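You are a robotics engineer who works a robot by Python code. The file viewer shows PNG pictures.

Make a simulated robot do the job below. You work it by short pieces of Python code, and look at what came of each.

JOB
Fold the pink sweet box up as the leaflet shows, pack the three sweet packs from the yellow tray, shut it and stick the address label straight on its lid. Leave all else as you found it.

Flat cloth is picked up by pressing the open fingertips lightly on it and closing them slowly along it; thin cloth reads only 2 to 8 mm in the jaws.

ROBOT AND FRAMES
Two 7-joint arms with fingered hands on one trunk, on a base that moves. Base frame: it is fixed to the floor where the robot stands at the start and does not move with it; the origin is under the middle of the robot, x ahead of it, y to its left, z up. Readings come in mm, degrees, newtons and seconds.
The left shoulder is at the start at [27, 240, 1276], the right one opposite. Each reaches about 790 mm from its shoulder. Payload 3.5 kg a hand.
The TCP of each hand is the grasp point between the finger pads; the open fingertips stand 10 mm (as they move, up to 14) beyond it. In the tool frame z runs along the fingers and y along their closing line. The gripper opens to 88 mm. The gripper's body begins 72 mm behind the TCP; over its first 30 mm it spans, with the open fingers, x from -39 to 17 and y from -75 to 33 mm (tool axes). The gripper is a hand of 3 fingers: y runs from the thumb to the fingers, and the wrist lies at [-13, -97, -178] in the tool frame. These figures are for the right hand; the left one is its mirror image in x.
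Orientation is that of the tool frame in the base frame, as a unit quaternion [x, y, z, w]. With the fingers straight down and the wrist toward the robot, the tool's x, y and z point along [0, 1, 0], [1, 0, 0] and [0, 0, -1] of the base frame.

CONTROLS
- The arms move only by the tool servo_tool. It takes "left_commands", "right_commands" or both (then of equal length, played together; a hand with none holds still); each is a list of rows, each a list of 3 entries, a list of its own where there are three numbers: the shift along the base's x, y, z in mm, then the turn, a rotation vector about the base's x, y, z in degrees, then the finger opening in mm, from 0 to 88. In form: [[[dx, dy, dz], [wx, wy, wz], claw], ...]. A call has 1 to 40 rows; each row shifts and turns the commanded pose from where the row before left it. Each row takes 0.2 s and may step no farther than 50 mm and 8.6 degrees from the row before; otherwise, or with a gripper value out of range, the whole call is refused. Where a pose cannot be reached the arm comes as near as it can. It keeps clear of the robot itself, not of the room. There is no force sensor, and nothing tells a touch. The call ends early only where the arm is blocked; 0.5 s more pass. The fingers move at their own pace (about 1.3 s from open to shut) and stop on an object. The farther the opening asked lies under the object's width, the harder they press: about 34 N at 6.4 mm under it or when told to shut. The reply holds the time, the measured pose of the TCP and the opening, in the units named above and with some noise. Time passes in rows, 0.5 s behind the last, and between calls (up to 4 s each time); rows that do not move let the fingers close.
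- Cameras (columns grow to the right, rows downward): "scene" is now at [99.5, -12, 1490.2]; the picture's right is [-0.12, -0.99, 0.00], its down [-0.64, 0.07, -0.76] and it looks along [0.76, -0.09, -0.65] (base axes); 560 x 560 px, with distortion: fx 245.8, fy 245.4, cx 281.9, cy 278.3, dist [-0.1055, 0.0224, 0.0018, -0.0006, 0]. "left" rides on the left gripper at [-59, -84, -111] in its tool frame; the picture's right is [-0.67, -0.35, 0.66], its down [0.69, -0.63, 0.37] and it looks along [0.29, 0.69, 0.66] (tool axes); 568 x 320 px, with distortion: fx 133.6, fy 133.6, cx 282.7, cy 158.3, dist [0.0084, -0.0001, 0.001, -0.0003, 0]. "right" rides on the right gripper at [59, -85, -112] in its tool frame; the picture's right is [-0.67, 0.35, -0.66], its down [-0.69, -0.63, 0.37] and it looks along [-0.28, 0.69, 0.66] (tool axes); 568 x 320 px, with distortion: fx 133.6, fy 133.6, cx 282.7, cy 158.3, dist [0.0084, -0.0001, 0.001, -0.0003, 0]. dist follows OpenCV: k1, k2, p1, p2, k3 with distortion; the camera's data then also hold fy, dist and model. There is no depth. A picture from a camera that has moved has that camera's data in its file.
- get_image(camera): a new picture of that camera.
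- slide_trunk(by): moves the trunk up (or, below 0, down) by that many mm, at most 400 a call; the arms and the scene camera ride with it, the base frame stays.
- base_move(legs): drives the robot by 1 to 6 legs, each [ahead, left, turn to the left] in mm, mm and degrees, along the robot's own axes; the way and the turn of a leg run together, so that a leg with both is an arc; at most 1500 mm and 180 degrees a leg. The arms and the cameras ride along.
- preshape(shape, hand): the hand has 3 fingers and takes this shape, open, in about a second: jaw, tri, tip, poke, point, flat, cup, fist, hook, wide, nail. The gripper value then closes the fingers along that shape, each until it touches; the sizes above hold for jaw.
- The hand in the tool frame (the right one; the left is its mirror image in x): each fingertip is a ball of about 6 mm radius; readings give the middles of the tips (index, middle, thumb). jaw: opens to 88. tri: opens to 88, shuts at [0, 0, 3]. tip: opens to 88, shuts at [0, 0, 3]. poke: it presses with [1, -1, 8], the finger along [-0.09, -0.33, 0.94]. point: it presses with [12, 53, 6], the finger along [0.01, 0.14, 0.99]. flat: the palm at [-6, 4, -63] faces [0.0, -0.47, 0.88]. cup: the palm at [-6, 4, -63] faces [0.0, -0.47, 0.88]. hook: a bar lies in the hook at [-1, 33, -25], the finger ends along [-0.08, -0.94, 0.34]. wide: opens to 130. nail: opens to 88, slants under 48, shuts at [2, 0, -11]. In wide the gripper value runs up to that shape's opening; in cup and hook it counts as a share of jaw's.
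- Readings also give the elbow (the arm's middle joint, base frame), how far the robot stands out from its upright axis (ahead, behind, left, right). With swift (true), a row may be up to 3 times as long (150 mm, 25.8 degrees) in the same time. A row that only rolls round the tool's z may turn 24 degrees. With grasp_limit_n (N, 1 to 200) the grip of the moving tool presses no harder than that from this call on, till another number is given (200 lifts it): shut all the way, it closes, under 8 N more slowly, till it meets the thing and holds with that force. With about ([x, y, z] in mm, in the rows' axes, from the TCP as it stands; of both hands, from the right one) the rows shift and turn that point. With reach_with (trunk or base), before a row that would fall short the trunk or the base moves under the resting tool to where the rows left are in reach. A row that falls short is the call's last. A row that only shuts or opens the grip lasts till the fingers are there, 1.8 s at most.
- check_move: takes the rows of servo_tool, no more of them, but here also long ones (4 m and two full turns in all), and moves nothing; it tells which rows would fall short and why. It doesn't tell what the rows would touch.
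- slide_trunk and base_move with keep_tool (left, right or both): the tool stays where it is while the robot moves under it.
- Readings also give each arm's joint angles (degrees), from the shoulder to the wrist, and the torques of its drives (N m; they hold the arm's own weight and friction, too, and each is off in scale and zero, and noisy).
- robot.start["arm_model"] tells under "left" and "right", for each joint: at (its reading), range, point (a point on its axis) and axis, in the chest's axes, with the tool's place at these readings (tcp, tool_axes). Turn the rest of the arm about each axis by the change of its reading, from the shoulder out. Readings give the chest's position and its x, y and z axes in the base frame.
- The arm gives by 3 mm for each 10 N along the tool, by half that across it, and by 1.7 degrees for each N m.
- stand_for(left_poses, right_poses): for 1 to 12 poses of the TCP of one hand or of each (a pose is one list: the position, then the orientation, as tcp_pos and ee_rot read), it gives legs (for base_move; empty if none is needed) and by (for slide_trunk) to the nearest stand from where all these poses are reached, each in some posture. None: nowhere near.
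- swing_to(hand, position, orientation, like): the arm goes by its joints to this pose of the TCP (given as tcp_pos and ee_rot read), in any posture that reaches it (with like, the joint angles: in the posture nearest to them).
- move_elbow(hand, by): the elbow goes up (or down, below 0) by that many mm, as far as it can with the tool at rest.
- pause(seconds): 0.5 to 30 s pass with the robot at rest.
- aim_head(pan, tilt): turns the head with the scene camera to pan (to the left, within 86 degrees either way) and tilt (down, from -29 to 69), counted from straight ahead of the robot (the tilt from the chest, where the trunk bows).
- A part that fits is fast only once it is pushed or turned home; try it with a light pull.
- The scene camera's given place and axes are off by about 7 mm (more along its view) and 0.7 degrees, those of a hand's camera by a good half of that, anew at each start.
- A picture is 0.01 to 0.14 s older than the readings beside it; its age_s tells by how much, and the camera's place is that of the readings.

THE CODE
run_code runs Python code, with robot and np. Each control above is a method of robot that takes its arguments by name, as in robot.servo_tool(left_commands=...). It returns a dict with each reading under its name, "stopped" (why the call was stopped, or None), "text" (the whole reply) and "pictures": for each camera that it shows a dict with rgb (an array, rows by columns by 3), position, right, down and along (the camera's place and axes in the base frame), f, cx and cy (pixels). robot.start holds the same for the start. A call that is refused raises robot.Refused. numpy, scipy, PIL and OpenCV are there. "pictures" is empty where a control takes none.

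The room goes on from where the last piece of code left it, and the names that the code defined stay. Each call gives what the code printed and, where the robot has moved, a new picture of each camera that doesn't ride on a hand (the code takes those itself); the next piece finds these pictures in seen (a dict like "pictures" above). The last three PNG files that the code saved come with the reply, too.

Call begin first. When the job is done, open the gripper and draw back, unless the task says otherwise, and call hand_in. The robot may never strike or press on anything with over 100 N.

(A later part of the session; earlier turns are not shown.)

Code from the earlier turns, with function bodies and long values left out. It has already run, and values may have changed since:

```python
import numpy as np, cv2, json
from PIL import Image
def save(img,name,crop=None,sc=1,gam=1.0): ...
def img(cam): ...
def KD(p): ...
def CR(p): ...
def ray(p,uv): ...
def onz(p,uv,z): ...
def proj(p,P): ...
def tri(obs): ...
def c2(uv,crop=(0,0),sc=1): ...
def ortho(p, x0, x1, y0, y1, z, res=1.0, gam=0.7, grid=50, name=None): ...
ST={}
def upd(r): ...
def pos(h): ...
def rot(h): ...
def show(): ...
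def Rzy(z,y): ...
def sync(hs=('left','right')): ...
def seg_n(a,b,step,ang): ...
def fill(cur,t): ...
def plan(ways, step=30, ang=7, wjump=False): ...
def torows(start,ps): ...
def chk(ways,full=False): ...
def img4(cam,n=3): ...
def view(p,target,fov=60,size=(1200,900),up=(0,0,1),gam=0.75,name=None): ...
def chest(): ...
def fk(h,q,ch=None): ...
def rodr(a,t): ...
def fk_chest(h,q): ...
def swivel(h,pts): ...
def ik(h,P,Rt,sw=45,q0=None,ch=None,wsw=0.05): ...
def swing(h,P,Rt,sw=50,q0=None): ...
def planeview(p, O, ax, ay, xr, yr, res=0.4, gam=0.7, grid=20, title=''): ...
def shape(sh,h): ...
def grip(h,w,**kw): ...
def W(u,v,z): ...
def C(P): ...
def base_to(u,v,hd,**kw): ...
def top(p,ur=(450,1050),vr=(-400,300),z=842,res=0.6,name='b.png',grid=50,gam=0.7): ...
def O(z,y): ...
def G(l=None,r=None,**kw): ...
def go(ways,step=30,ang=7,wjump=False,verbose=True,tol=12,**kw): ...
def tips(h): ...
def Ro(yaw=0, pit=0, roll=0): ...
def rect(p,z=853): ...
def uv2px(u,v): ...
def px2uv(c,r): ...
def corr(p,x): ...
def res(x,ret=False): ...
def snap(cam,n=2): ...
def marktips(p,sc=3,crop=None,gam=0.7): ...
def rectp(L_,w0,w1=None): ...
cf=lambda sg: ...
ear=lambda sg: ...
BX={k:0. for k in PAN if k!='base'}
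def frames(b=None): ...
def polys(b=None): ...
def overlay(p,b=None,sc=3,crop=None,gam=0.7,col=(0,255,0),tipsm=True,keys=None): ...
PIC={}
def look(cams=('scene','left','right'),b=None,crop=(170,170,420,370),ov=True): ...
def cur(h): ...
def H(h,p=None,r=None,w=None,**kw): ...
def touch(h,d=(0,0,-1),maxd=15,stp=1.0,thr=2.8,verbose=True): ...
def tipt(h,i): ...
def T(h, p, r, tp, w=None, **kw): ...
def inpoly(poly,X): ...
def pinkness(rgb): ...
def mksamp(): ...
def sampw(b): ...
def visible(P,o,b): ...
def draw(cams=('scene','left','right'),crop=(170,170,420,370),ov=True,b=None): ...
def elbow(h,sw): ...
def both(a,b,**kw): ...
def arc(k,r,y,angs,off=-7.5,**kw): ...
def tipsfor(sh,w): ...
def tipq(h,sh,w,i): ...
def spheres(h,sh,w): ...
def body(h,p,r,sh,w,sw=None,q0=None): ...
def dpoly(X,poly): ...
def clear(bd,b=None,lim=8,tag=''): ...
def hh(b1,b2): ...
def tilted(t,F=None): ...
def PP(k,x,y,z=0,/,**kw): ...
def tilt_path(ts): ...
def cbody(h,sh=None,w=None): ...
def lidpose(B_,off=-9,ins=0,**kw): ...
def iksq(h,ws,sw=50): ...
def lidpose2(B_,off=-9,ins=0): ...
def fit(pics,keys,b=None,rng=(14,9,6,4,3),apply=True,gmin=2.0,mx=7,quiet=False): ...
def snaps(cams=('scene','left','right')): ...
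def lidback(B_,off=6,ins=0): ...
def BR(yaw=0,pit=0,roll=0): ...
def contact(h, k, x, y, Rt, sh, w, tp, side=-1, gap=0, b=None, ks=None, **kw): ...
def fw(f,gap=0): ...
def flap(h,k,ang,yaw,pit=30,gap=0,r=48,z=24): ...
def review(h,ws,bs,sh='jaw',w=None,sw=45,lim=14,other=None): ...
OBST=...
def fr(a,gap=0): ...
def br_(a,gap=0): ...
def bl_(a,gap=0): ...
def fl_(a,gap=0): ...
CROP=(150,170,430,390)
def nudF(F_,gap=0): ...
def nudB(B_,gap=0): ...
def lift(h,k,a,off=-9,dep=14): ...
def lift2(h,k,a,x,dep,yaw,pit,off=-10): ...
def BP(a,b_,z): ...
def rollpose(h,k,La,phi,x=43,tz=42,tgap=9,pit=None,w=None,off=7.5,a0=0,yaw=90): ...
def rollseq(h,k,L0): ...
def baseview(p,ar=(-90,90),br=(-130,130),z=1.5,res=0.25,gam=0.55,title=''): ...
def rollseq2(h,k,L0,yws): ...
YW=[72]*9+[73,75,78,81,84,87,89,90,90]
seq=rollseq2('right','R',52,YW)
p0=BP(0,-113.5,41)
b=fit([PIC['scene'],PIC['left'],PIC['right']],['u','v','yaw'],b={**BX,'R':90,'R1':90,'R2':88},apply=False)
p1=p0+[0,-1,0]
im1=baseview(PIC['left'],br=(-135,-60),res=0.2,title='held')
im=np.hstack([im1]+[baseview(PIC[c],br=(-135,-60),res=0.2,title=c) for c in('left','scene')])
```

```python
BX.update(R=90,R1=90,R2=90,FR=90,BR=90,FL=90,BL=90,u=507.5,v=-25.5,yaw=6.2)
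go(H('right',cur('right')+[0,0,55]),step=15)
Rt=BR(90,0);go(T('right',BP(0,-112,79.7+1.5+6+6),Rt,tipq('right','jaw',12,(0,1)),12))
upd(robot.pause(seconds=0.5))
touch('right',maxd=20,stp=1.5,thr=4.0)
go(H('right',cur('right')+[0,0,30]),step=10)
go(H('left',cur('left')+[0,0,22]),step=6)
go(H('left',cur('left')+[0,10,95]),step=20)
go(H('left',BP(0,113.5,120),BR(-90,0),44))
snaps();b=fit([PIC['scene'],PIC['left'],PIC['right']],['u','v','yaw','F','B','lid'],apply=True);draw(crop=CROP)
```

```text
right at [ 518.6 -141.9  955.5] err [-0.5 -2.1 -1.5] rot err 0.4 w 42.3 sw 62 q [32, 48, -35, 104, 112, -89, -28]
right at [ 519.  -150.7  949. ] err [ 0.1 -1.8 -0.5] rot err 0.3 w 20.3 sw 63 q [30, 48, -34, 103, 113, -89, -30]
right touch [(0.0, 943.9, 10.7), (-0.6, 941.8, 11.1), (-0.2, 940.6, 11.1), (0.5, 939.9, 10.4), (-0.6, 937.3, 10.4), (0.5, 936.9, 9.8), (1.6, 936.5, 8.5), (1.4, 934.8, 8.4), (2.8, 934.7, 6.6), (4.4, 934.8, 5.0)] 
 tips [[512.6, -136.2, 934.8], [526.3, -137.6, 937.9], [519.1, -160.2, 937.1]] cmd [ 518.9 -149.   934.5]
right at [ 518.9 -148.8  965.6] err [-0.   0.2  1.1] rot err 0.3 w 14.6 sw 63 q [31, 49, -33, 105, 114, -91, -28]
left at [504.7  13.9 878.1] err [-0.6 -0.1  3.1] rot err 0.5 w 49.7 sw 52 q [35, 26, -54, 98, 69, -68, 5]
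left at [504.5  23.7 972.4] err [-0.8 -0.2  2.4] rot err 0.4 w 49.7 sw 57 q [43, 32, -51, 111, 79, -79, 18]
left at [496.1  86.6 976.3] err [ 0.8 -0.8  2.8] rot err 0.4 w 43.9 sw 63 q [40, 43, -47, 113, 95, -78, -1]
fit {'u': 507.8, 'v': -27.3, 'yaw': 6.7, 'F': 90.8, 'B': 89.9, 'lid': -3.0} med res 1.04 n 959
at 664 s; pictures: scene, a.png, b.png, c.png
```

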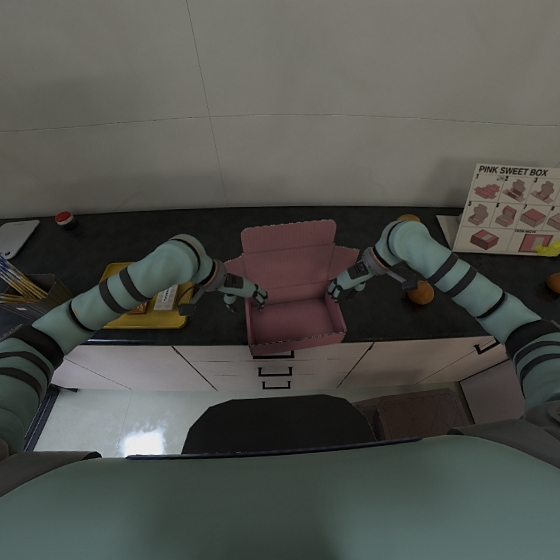

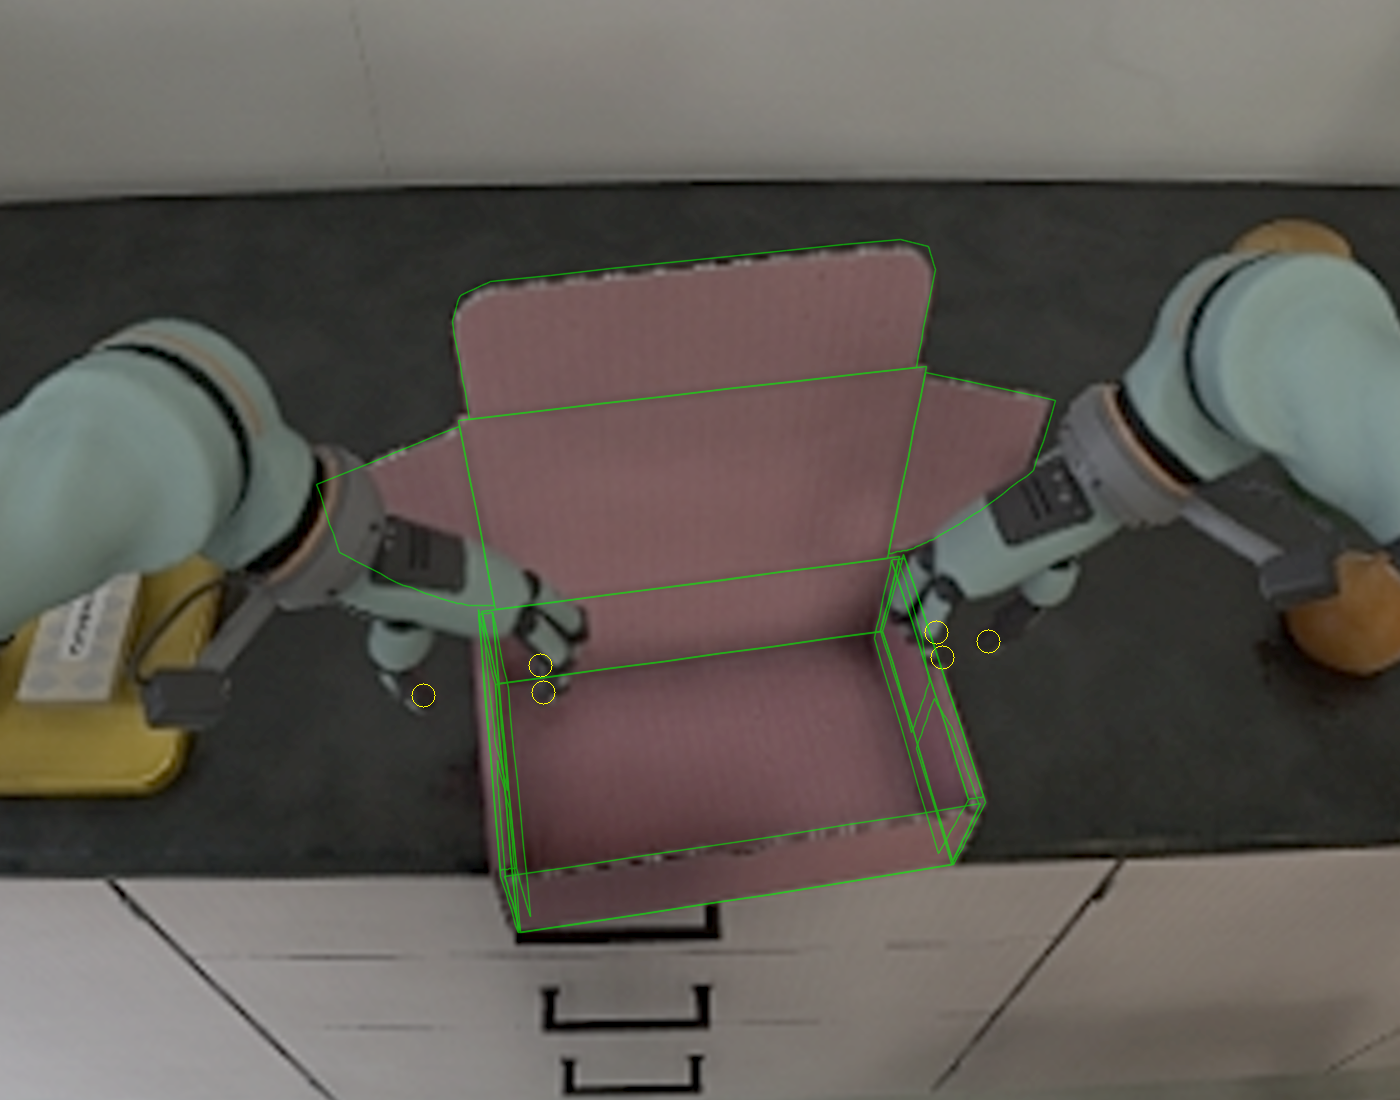

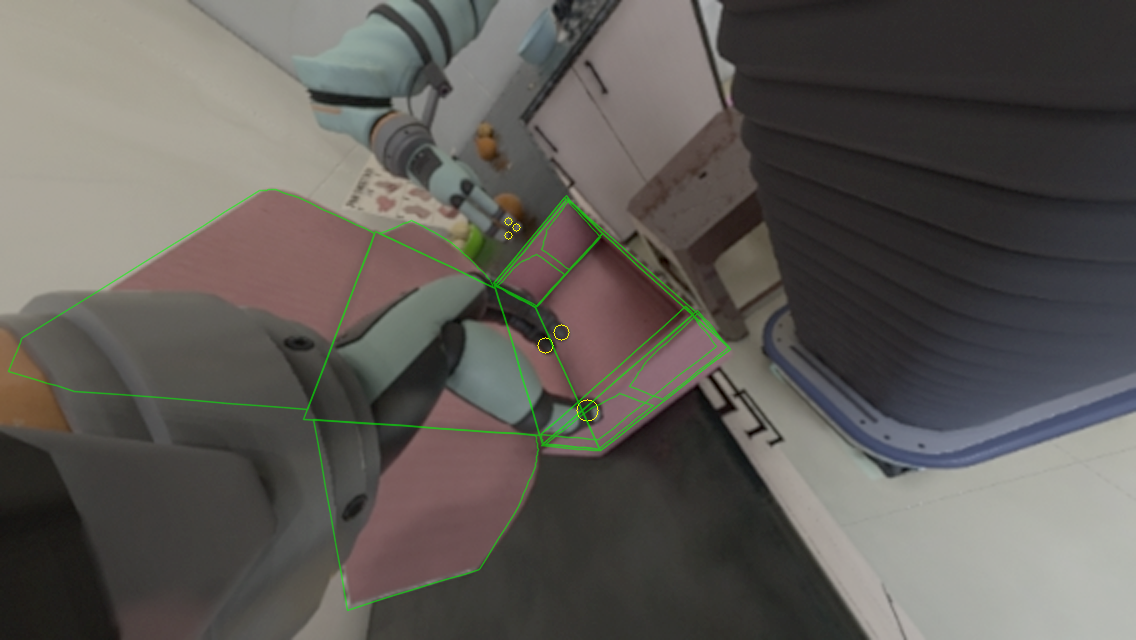

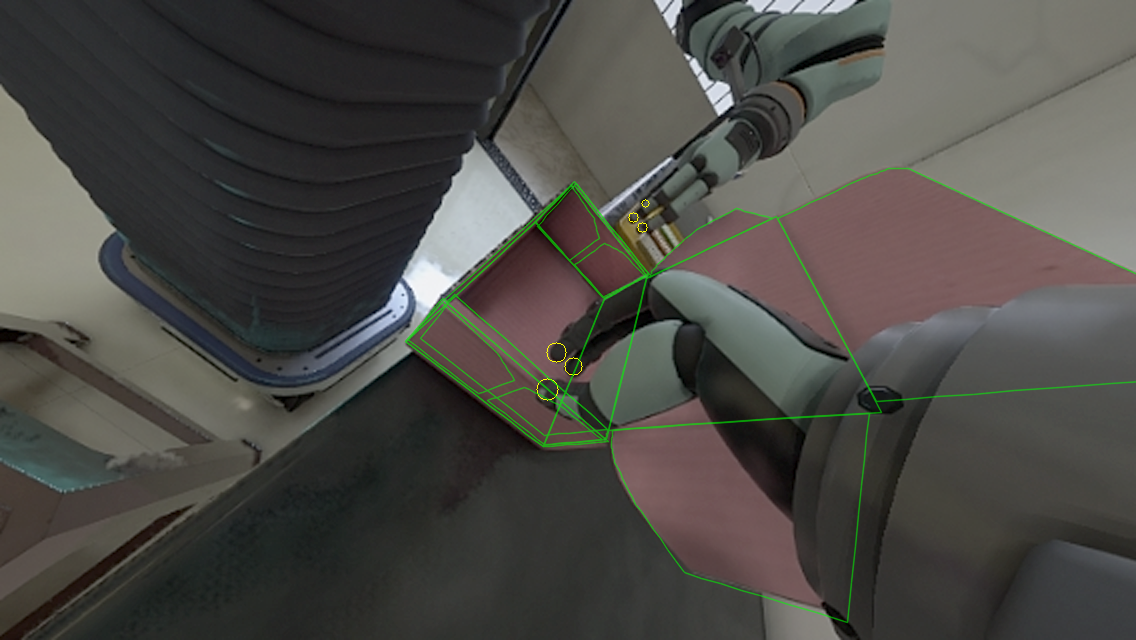

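```python
BX.update(v=-26.5,yaw=6.5,lid=-1.5,B=89.5)
def sides(b,z,w,bb=115):
    F=frames(b)['base'];P=lambda s:F[1]+F[0]@np.array([0,s*bb,z])
    return G(l=(P(1),Ro(-90+b['yaw']),w),r=(P(-1),Ro(90+b['yaw']),w))
go(sides(BX,112,40));go(sides(BX,52,40),step=15)
go(sides(BX,52,0),wjump=True,grasp_limit_n=8)
upd(robot.pause(seconds=0.8))
print(ST['left_width'],ST['right_width'],tips('left').round(1).tolist(),tips('right').round(1).tolist())
b1={**BX,'u':548,'v':5,'yaw':0}
go([sides(BX,55,0),sides(b1,55,0),sides(b1,51,0)],step=8,ang=2)
go(sides(b1,51,40),wjump=True,grasp_limit_n=200)
go(sides(b1,112,40),step=15)
BX.update(b1)
snaps();b=fit([PIC['scene'],PIC['left'],PIC['right']],['u','v','yaw','F','B','lid'],apply=True);draw(crop=(130,150,410,370))
```

```text
left at [495.8  87.2 967.5] err [ 0.9 -0.5  2. ] rot err 0.5 w 40.0 sw 62 q [39, 42, -47, 112, 94, -78, -2]
right at [ 518.6 -140.6  965.2] err [-2.3  0.2 -0.3] rot err 0.2 w 40.2 sw 62 q [32, 49, -34, 105, 113, -90, -26]
left at [495.8  88.1 908.5] err [1.  0.3 3. ] rot err 0.5 w 40.0 sw 59 q [33, 38, -48, 106, 88, -73, -11]
right at [ 519.8 -142.   905.9] err [-1.1 -1.3  0.4] rot err 0.2 w 40.0 sw 60 q [28, 44, -35, 98, 108, -87, -35]
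left at [495.9  88.1 908.6] err [1.1 0.3 3.1] rot err 0.5 w 7.0 sw 59 q [33, 38, -48, 106, 88, -73, -11]
right at [ 519.9 -142.   906. ] err [-1.  -1.3  0.5] rot err 0.3 w 9.0 sw 60 q [28, 44, -35, 98, 108, -87, -35]
7.0 9.0 [[491.7, 79.4, 905.1], [505.4, 80.7, 905.7], [495.9, 97.7, 906.6]] [[513.7, -133.6, 902.9], [528.3, -130.6, 903.2], [520.6, -149.8, 903.9]]
left at [547.4 120.7 907.9] err [-0.6  0.7  3.4] rot err 0.4 w 6.5 sw 62 q [39, 38, -46, 91, 102, -77, -28]
right at [ 546.1 -109.4  904.3] err [-1.9  0.6 -0.2] rot err 0.4 w 8.8 sw 57 q [31, 39, -37, 94, 102, -83, -30]
left at [548.  119.7 907.5] err [ 0.  -0.3  3. ] rot err 0.4 w 39.4 sw 62 q [39, 38, -46, 91, 102, -77, -28]
right at [ 547.3 -110.6  904. ] err [-0.7 -0.6 -0.5] rot err 0.4 w 39.5 sw 57 q [31, 39, -37, 94, 102, -83, -30]
left at [547.9 119.  968.2] err [-0.1 -1.   2.7] rot err 0.4 w 39.6 sw 65 q [44, 43, -46, 98, 107, -81, -20]
right at [ 548.  -111.2  965.3] err [-0.  -1.2 -0.2] rot err 0.4 w 39.5 sw 59 q [36, 43, -36, 101, 107, -88, -21]
fit {'u': 546.1, 'v': 4.9, 'yaw': 0.3, 'F': 89.9, 'B': 89.6, 'lid': -2.7} med res 0.74 n 913
at 676 s; pictures: scene, a.png, b.png, c.png
```

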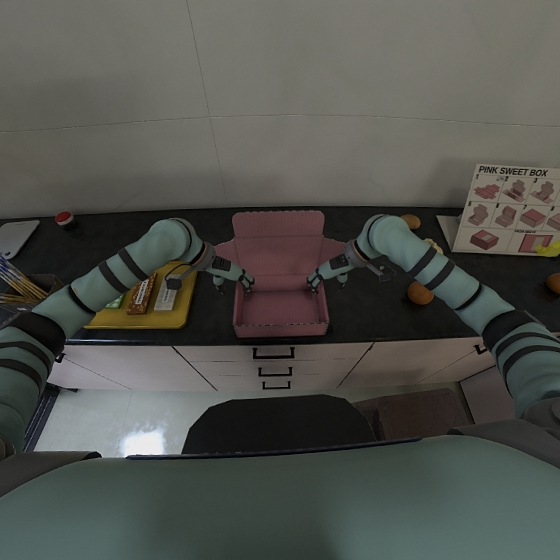

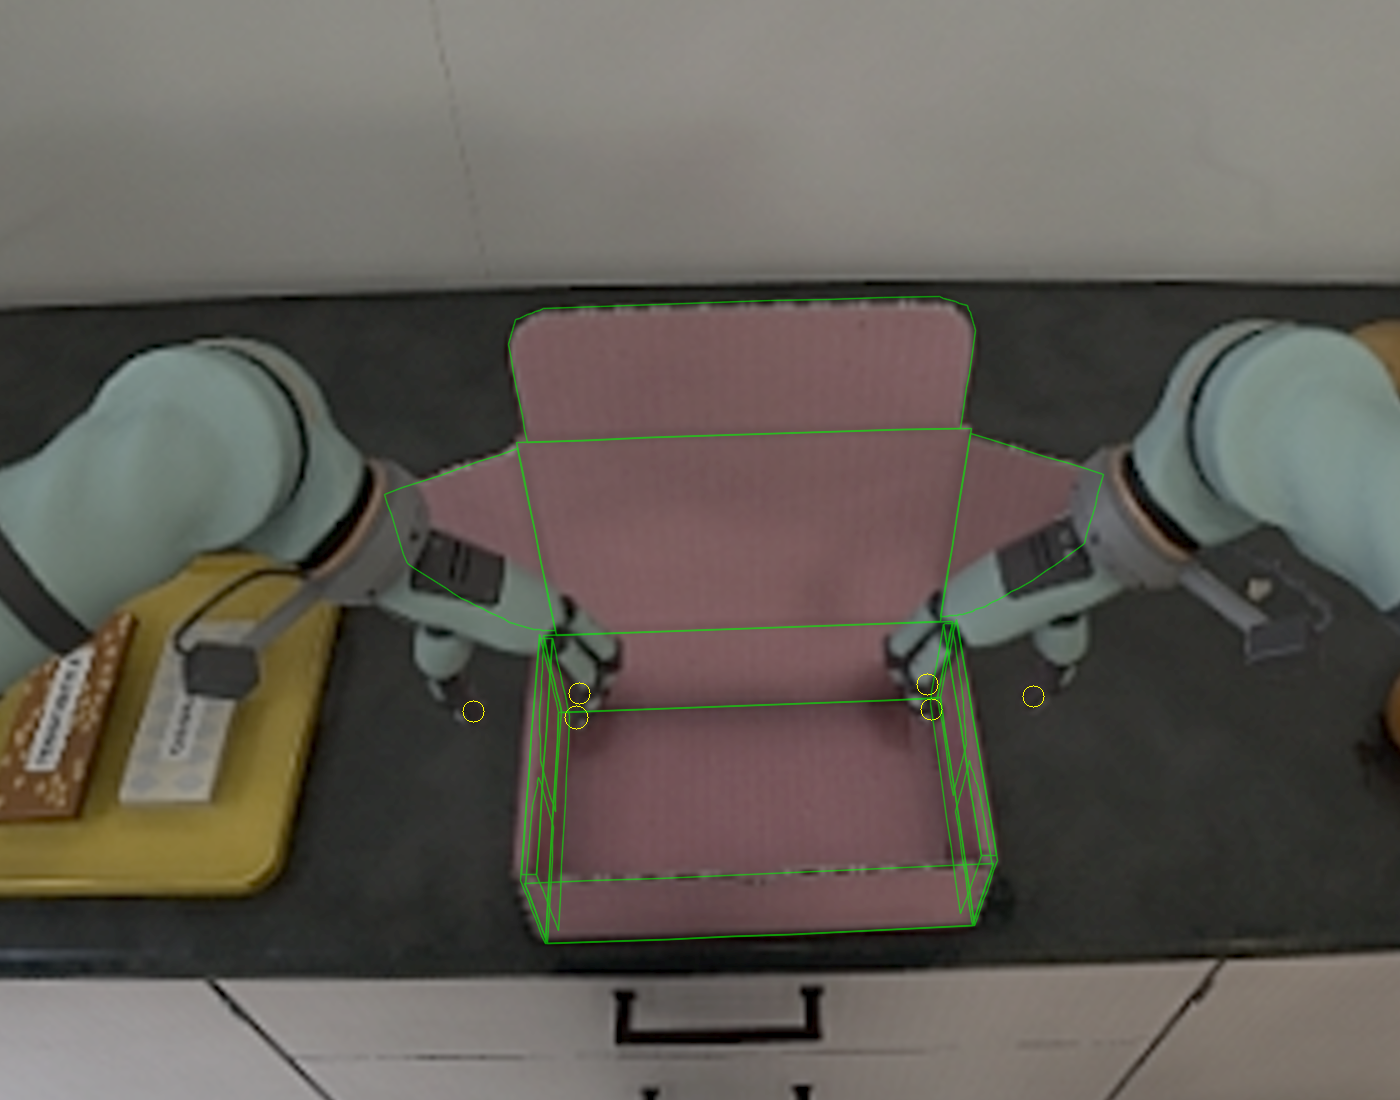

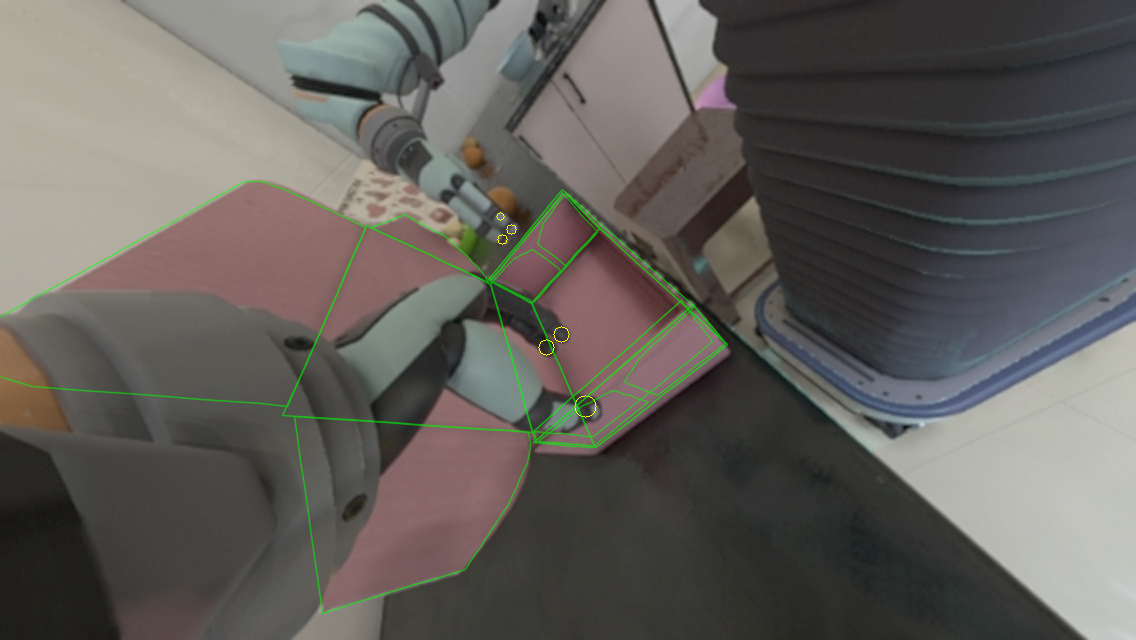

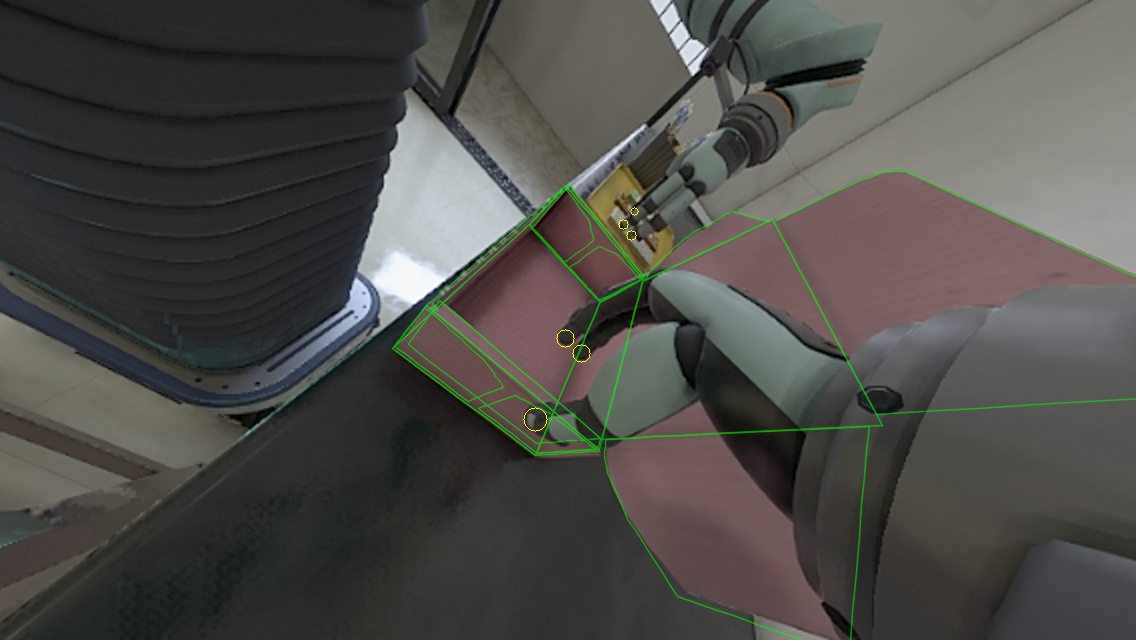

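```python
go(G(l=((440,290,990),Ro(-65,0),70),r=((440,-240,990),Ro(55,0),40)))
snaps();PA=dict(PIC)
im=np.hstack([top(PIC[c],ur=(480,780),vr=(240,620),z=868,res=0.5,name=None,grid=20) for c in('scene','left')]);Image.fromarray(im).save('a.png')
view(PIC['left'],W(620,420,860),fov=60,size=(1200,800),name='b.png');
view(PIC['scene'],W(620,420,860),fov=30,size=(1200,800),name='c.png');
```

```text
left at [441.8 291.2 992.1] err [1.8 1.2 2.1] rot err 0.4 w 70.7 sw 88 q [6, 79, -21, 127, 106, -59, -16]
right at [ 440.  -240.9  990.3] err [ 0.  -0.9  0.3] rot err 0.4 w 39.5 sw 76 q [-4, 68, -9, 133, 92, -68, 4]
at 678 s; pictures: scene, a.png, b.png, c.png
```

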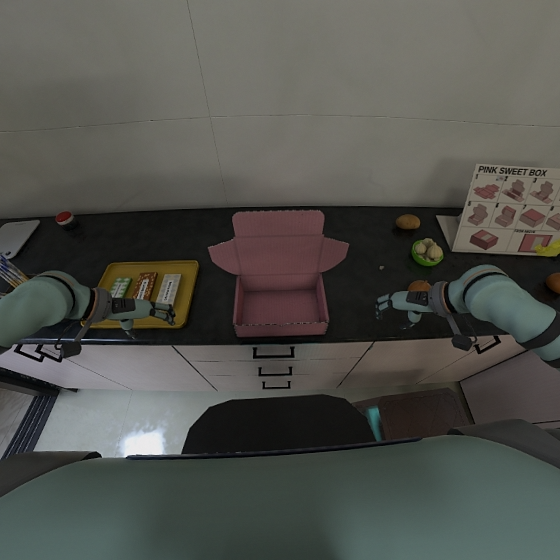

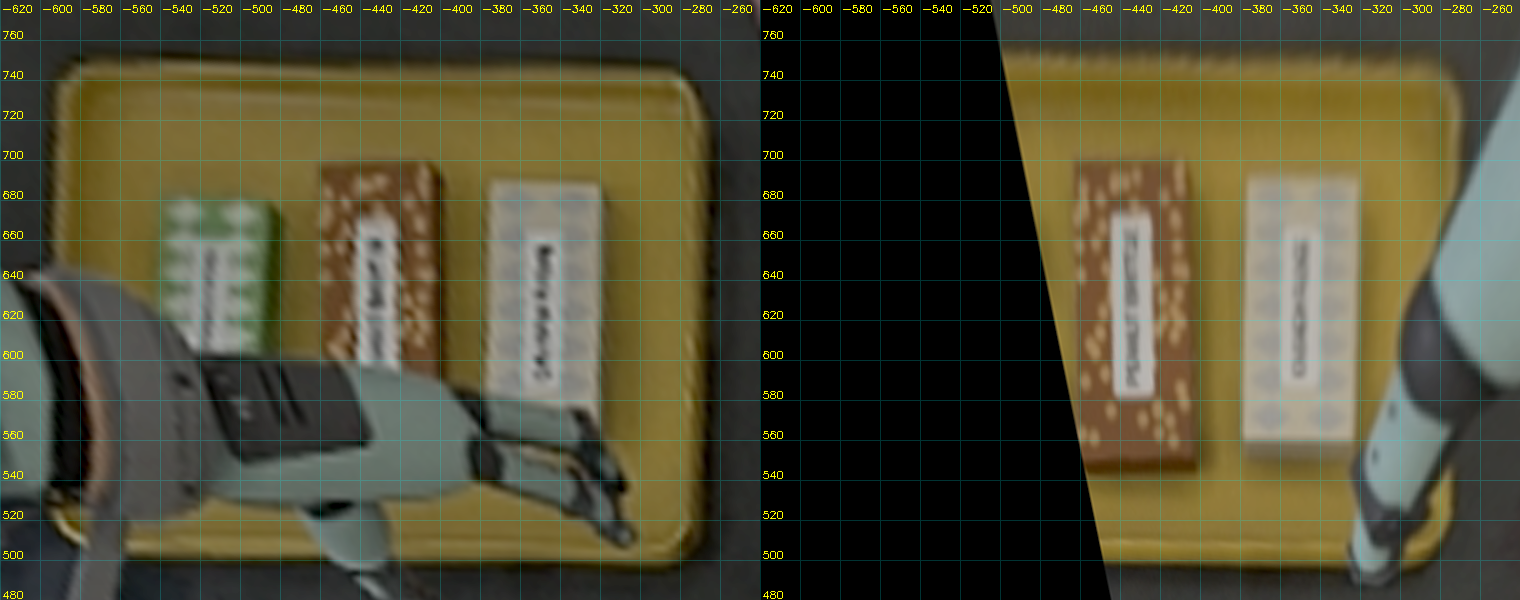

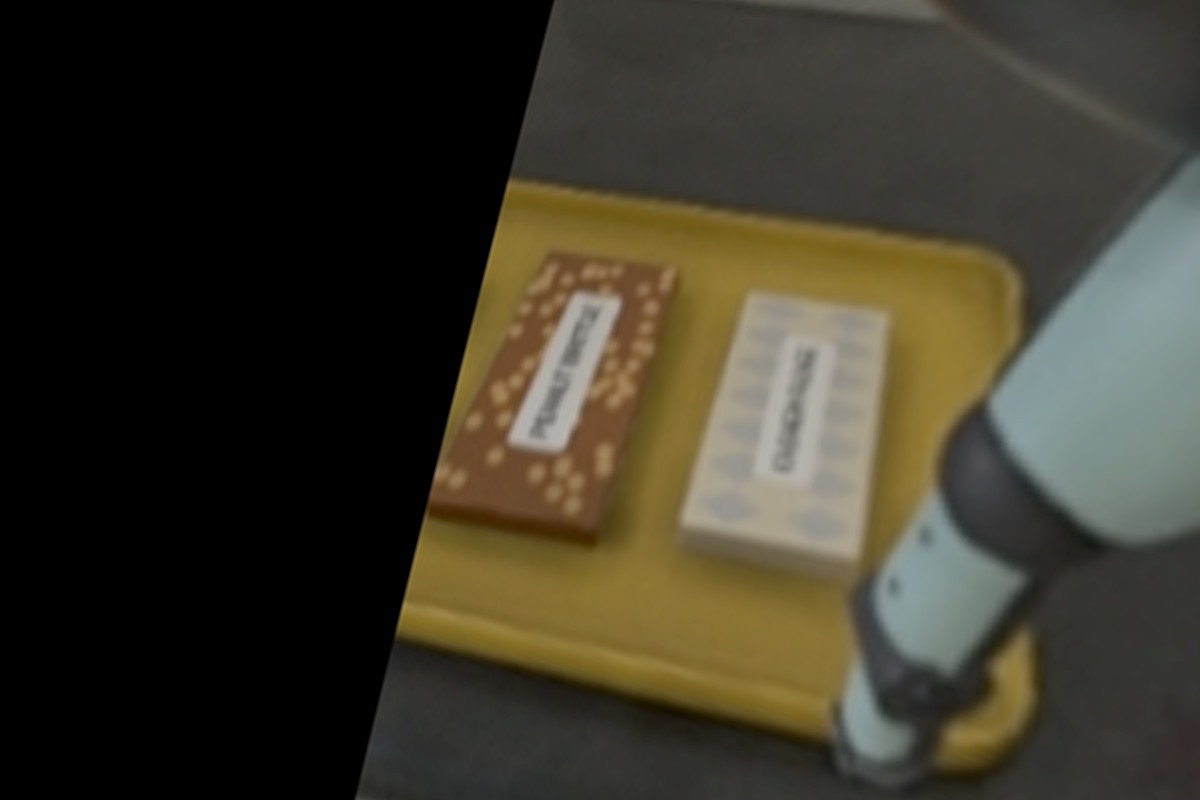

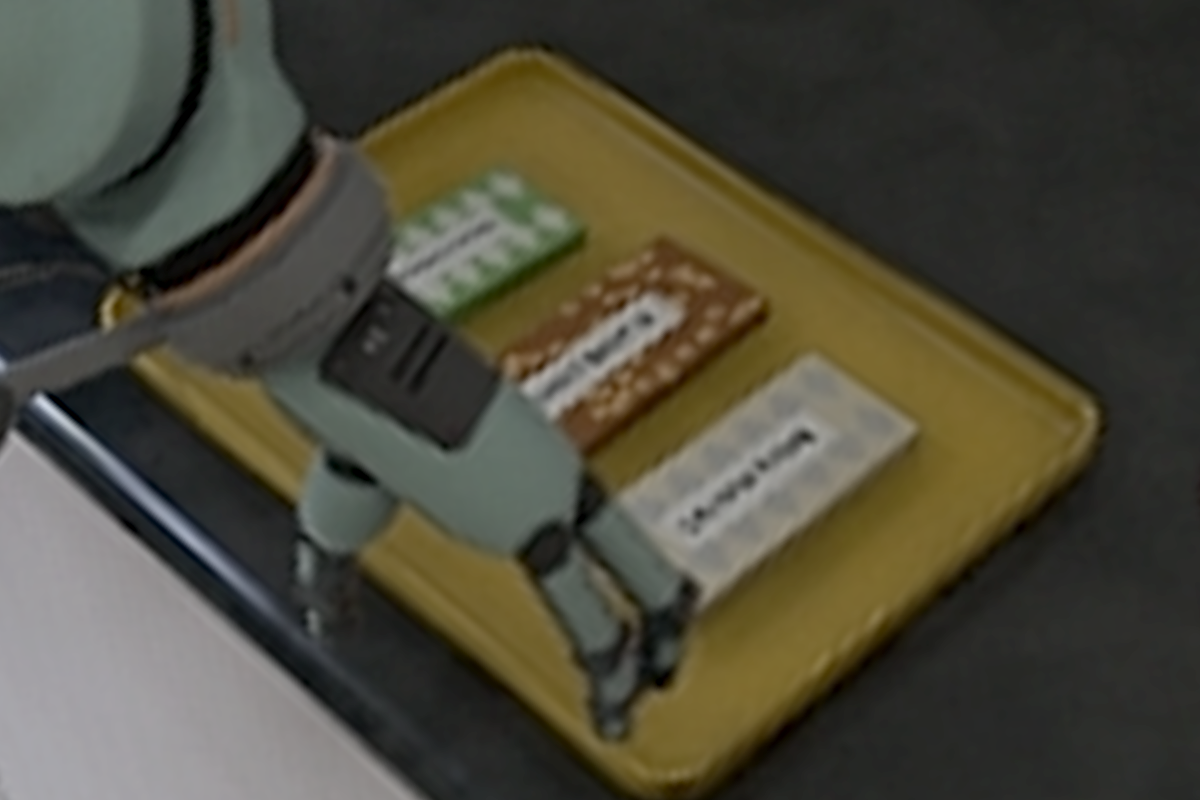

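```python
go(H('left',(450,150,1000),Ro(-40,0),70))
snaps(('scene',));PB=dict(PIC)
view(PIC['scene'],W(600,560,900),fov=50,size=(1200,800),name='c.png');
go(H('left',(500,400,990),Ro(-55,0),70))
snaps(('left',));PC_=dict(PIC)
im=np.hstack([top(p,ur=(520,720),vr=(300,570),z=866,res=0.35,name=None,grid=10) for p in(PB['scene'],PC_['left'])]);Image.fromarray(im).save('a.png')
Image.fromarray(overlay(PIC['left'],sc=2)).save('b.png');print(C(PIC['left']['position']),C(PB['scene']['position']))
```

```text
left at [ 449.2  148.4 1003.5] err [-0.8 -1.6  3.5] rot err 0.4 w 70.7 sw 63 q [26, 53, -41, 140, 66, -89, 58]
left at [498.4 399.5 992.5] err [-1.6 -0.5  2.5] rot err 0.4 w 70.7 sw 89 q [5, 80, -15, 106, 120, -63, -30]
[ 391.4  438.1 1109.9] [ 204.9   10.8 1482.4]
at 682 s; pictures: scene, c.png, a.png, b.png
```

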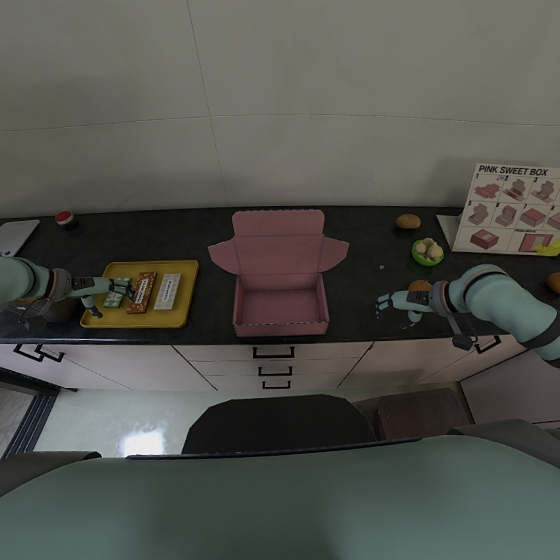

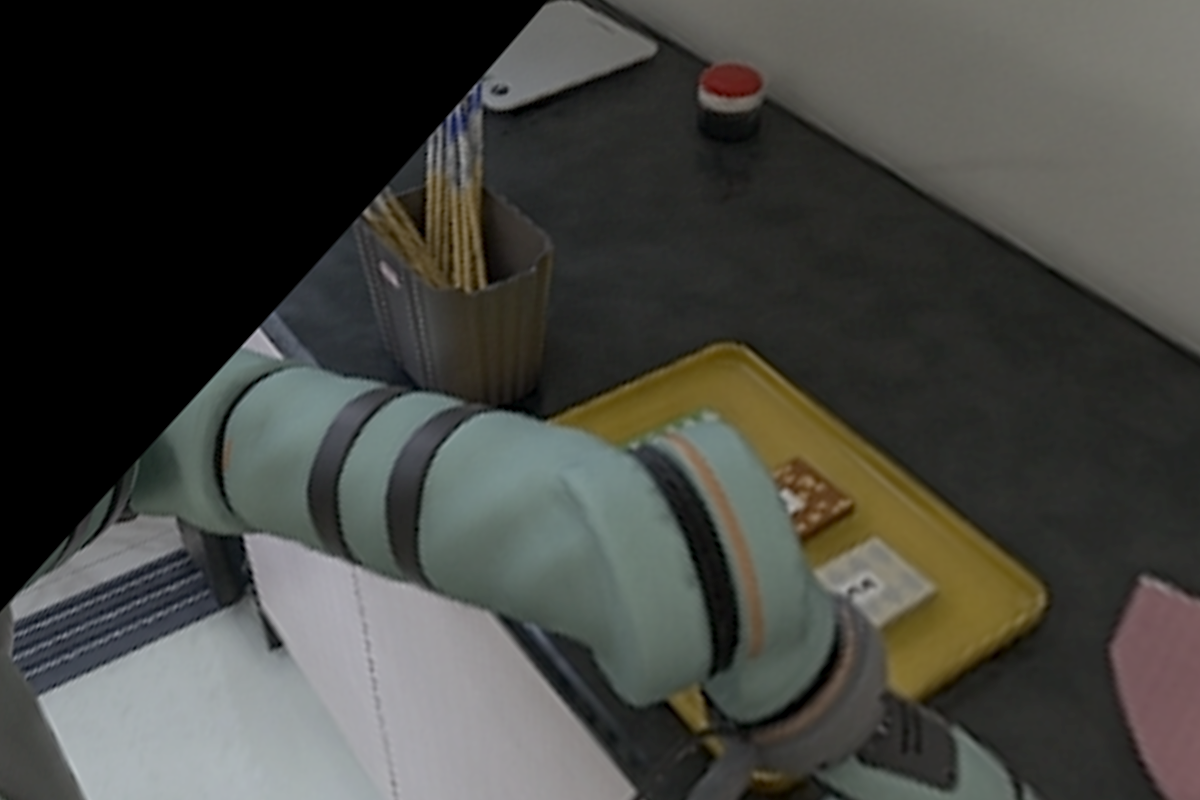

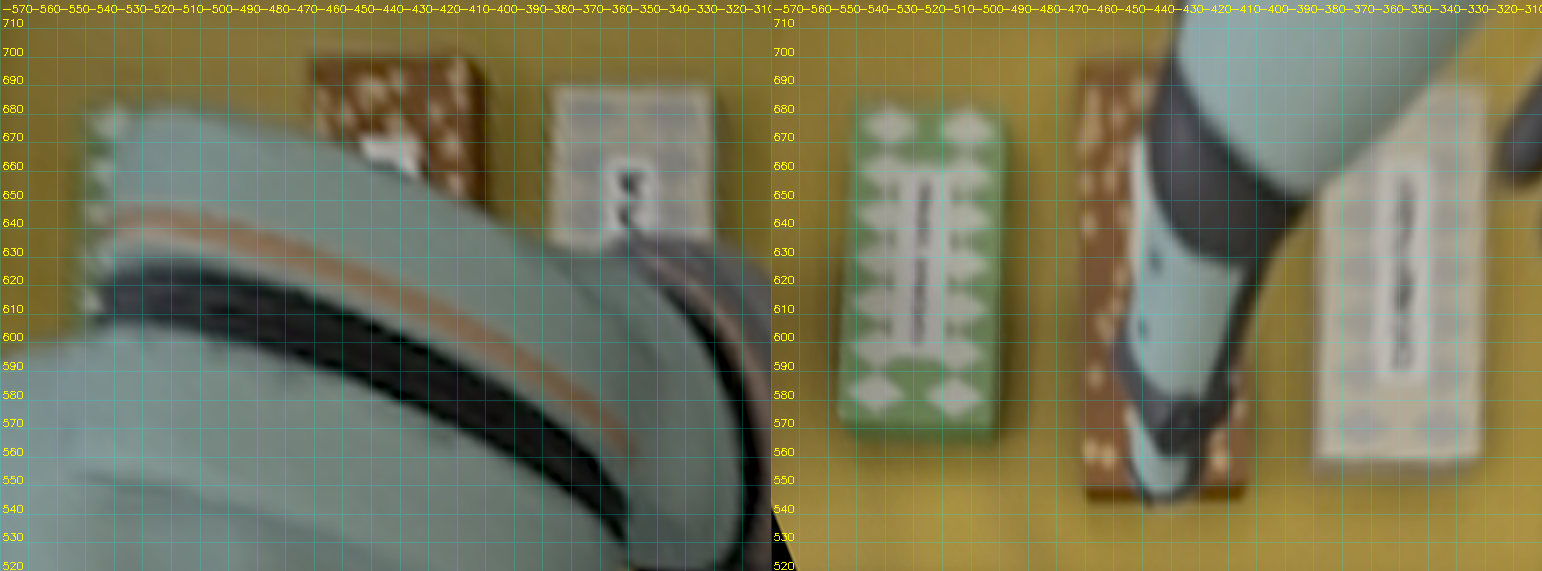

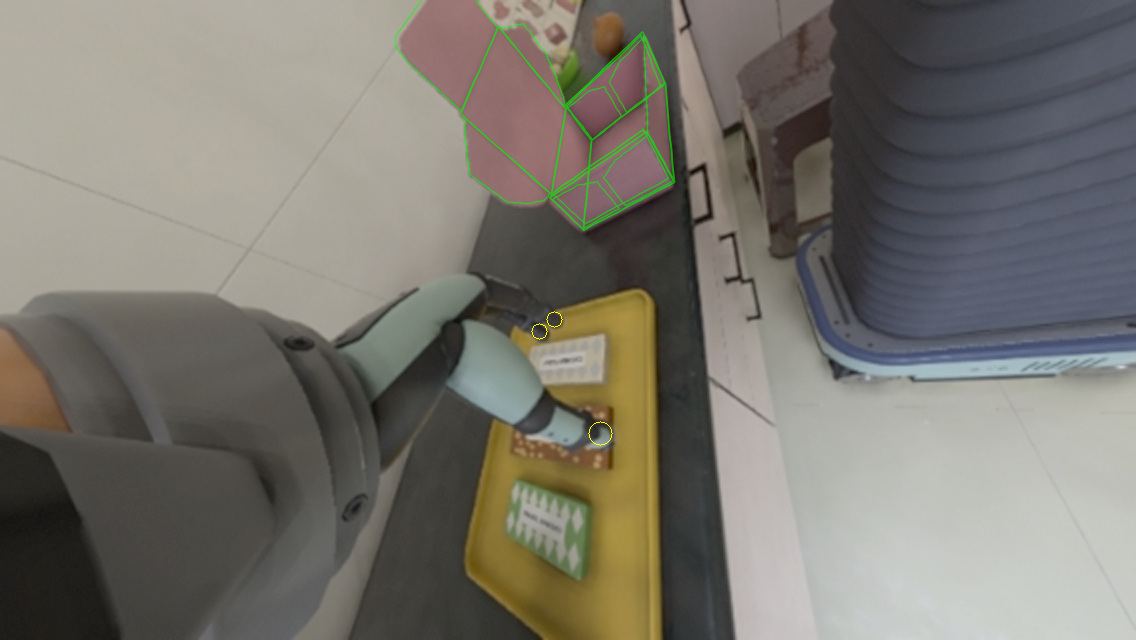

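```python
va=view(PB['scene'],W(570,700,960),fov=30,size=(800,800),name='a.png')
vb=view(PA['right'],W(570,700,960),fov=30,size=(800,800),name='b.png')
print(C(va['position']),C(vb['position']))
```

```text
[ 204.9   10.8 1482.4] [ 341.9 -274.6 1101.8]
at 682 s; pictures: a.png, b.png
```

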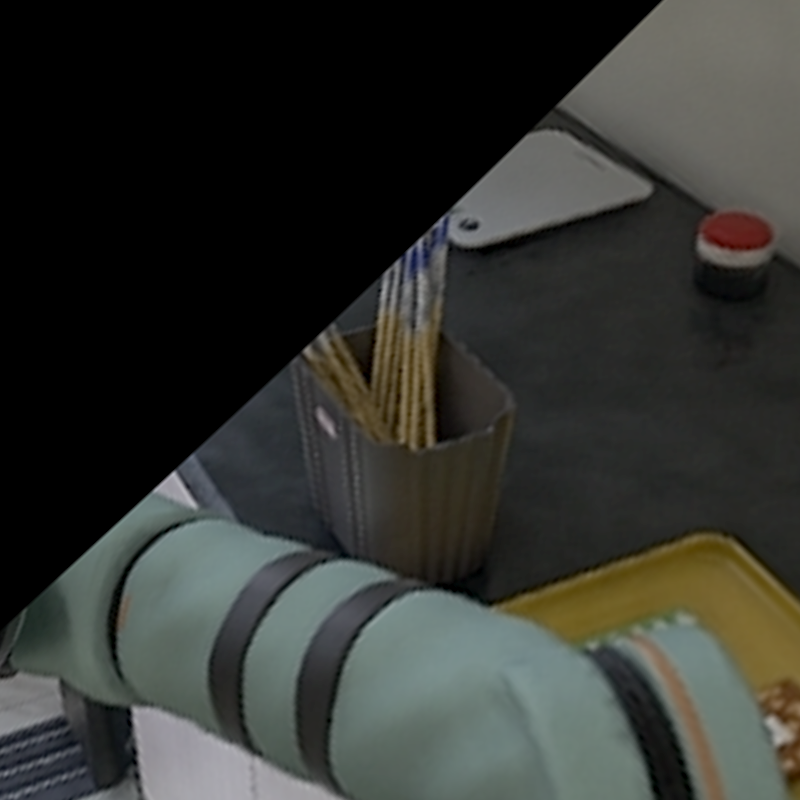

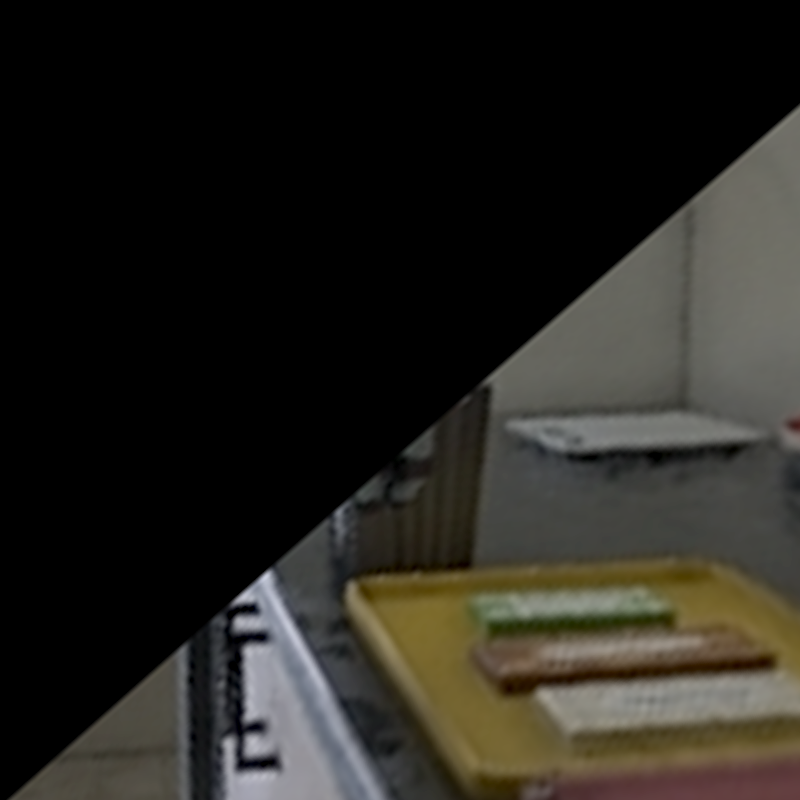

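```python
print('top right-back corner',C(tri([(va,(515,403)),(vb,(491,385))])))
print('foot',C(onz(va,[(487,567),(445,587),(335,550)],850)))
for z in(975,): print('rim',C(onz(va,[(515,403),(495,430),(425,450),(360,425),(293,360)],z)))
for z in(1040,1080): print('tips',z,C(onz(va,[(447,215),(385,270),(305,345)],z)))
PK={'white':(624,350,-1,56,12),'brown':(623,434,0.8,57,8),'green':(627,517.5,-3,53,11)}
for n,(u,v,y,w,t) in PK.items():
    for yy in(-90,90):
        o=ik('left',W(u,v,862),Ro(y+yy),45)
        for e,sw,q in sorted(o,key=lambda t:t[0])[:2]:
            pts=C(fk('left',q)[2]);print(n,yy,'e%.0f sw%.0f'%(e,sw),q.round().astype(int).tolist(),'elb',pts[3].round(),'wr',pts[5].round())
```

```text
top right-back corner [617.8 642.  976.3]
foot [[605.4 645.  850. ]
 [571.5 640.6 850. ]
 [525.4 707.  850. ]]
rim [[619.8 643.9 975. ]
 [594.3 625.  975. ]
 [547.9 626.6 975. ]
 [526.  667.1 975. ]
 [520.8 751.8 975. ]]
tips 1040 [[ 642.9  771.2 1040. ]
 [ 572.9  724.4 1040. ]
 [ 492.9  668.1 1040. ]]
tips 1080 [[ 603.2  702.5 1080. ]
 [ 539.6  659.9 1080. ]
 [ 466.8  608.7 1080. ]]
white -90 e0 sw45 [43, 34, -16, 38, 110, -105, -70] elb [ 366.  393. 1113.] wr [ 638.  447. 1040.]
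white -90 e0 sw45 [43, 34, -16, 38, 110, -105, -70] elb [ 366.  393. 1113.] wr [ 638.  447. 1040.]
white 90 e0 sw45 [37, 25, -30, 69, 51, -130, 157] elb [ 343.  357. 1067.] wr [ 610.  253. 1040.]
white 90 e0 sw45 [37, 25, -30, 69, 51, -130, 157] elb [ 343.  357. 1067.] wr [ 610.  253. 1040.]
brown -90 e9 sw45 [57, 40, -71, 11, 161, -97, -93] elb [ 396.  395. 1161.] wr [ 624.  525. 1044.]
brown -90 e9 sw45 [57, 40, -71, 11, 161, -97, -93] elb [ 396.  395. 1161.] wr [ 624.  525. 1044.]
brown 90 e0 sw45 [34, 30, -22, 65, 44, -120, 143] elb [ 330.  386. 1071.] wr [ 612.  337. 1040.]
brown 90 e0 sw45 [34, 30, -22, 65, 44, -120, 143] elb [ 330.  386. 1071.] wr [ 612.  337. 1040.]
green -90 e44 sw45 [55, 46, -72, 11, 161, -96, -102] elb [ 383.  422. 1170.] wr [ 598.  579. 1061.]
green -90 e44 sw45 [55, 46, -72, 11, 161, -96, -102] elb [ 383.  422. 1170.] wr [ 598.  579. 1061.]
green 90 e0 sw45 [34, 34, -15, 58, 35, -103, 123] elb [ 325.  408. 1082.] wr [ 609.  421. 1040.]
green 90 e0 sw45 [34, 34, -15, 58, 35, -103, 123] elb [ 325.  408. 1082.] wr [ 609.  421. 1040.]
at 682 s; pictures: none, as the robot has not moved
```

```python
OBST['sticks']=(np.array([560.,700.,960.]),95);OBST['sticks2']=(np.array([520.,680.,1050.]),75)
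elbow('left',55)
ws=[H('left',(560,380,985),Ro(0,0),70),H('left',(600,420,960),Ro(60,0),70),H('left',(623,434,930),Ro(90.8,0),70),H('left',(623,434,885),Ro(90.8,0),70)]
review('left',ws,[{}]*4,sw=45);chk(ws)
go(ws)
snaps(('left','scene'))
im=np.hstack([top(PIC[c],ur=(520,720),vr=(300,570),z=864,res=0.35,name=None,grid=10) for c in('scene','left')]);Image.fromarray(im).save('a.png')
Image.fromarray(overlay(PIC['left'],sc=2)).save('b.png');print(C(PIC['left']['position']),tips('left'))
```

```text
left swivel now 55 [-0.3 -0.5  1.2]
{} e0 q[9, 43, 1, 115, 65, -95, 46]  tray580_360:98 | 
{} e0 q[23, 39, -14, 99, 51, -125, 118]  tray580_360:74 | 
{} e0 q[35, 34, -20, 76, 57, -138, 151]  tray660_440:52 | 
{} e0 q[34, 32, -21, 70, 48, -126, 146]  tray660_440:14 | 
every row is in reach
left fingertips at the last pose, as now bent (base frame): [[690.0, 377.0, 885.0], [676.0, 379.0, 885.0], [674.0, 295.0, 885.0]]
left at [622.6 433.5 887.3] err [-0.4 -0.5  2.3] rot err 0.2 w 70.7 sw 18 q [31, 17, 2, 71, 21, -123, 128]
[ 690.6  341.  1004.3] [[627.1 475.  884. ]
 [613.  475.1 885.6]
 [623.3 391.  883.9]]
at 689 s; pictures: scene, a.png, b.png
```

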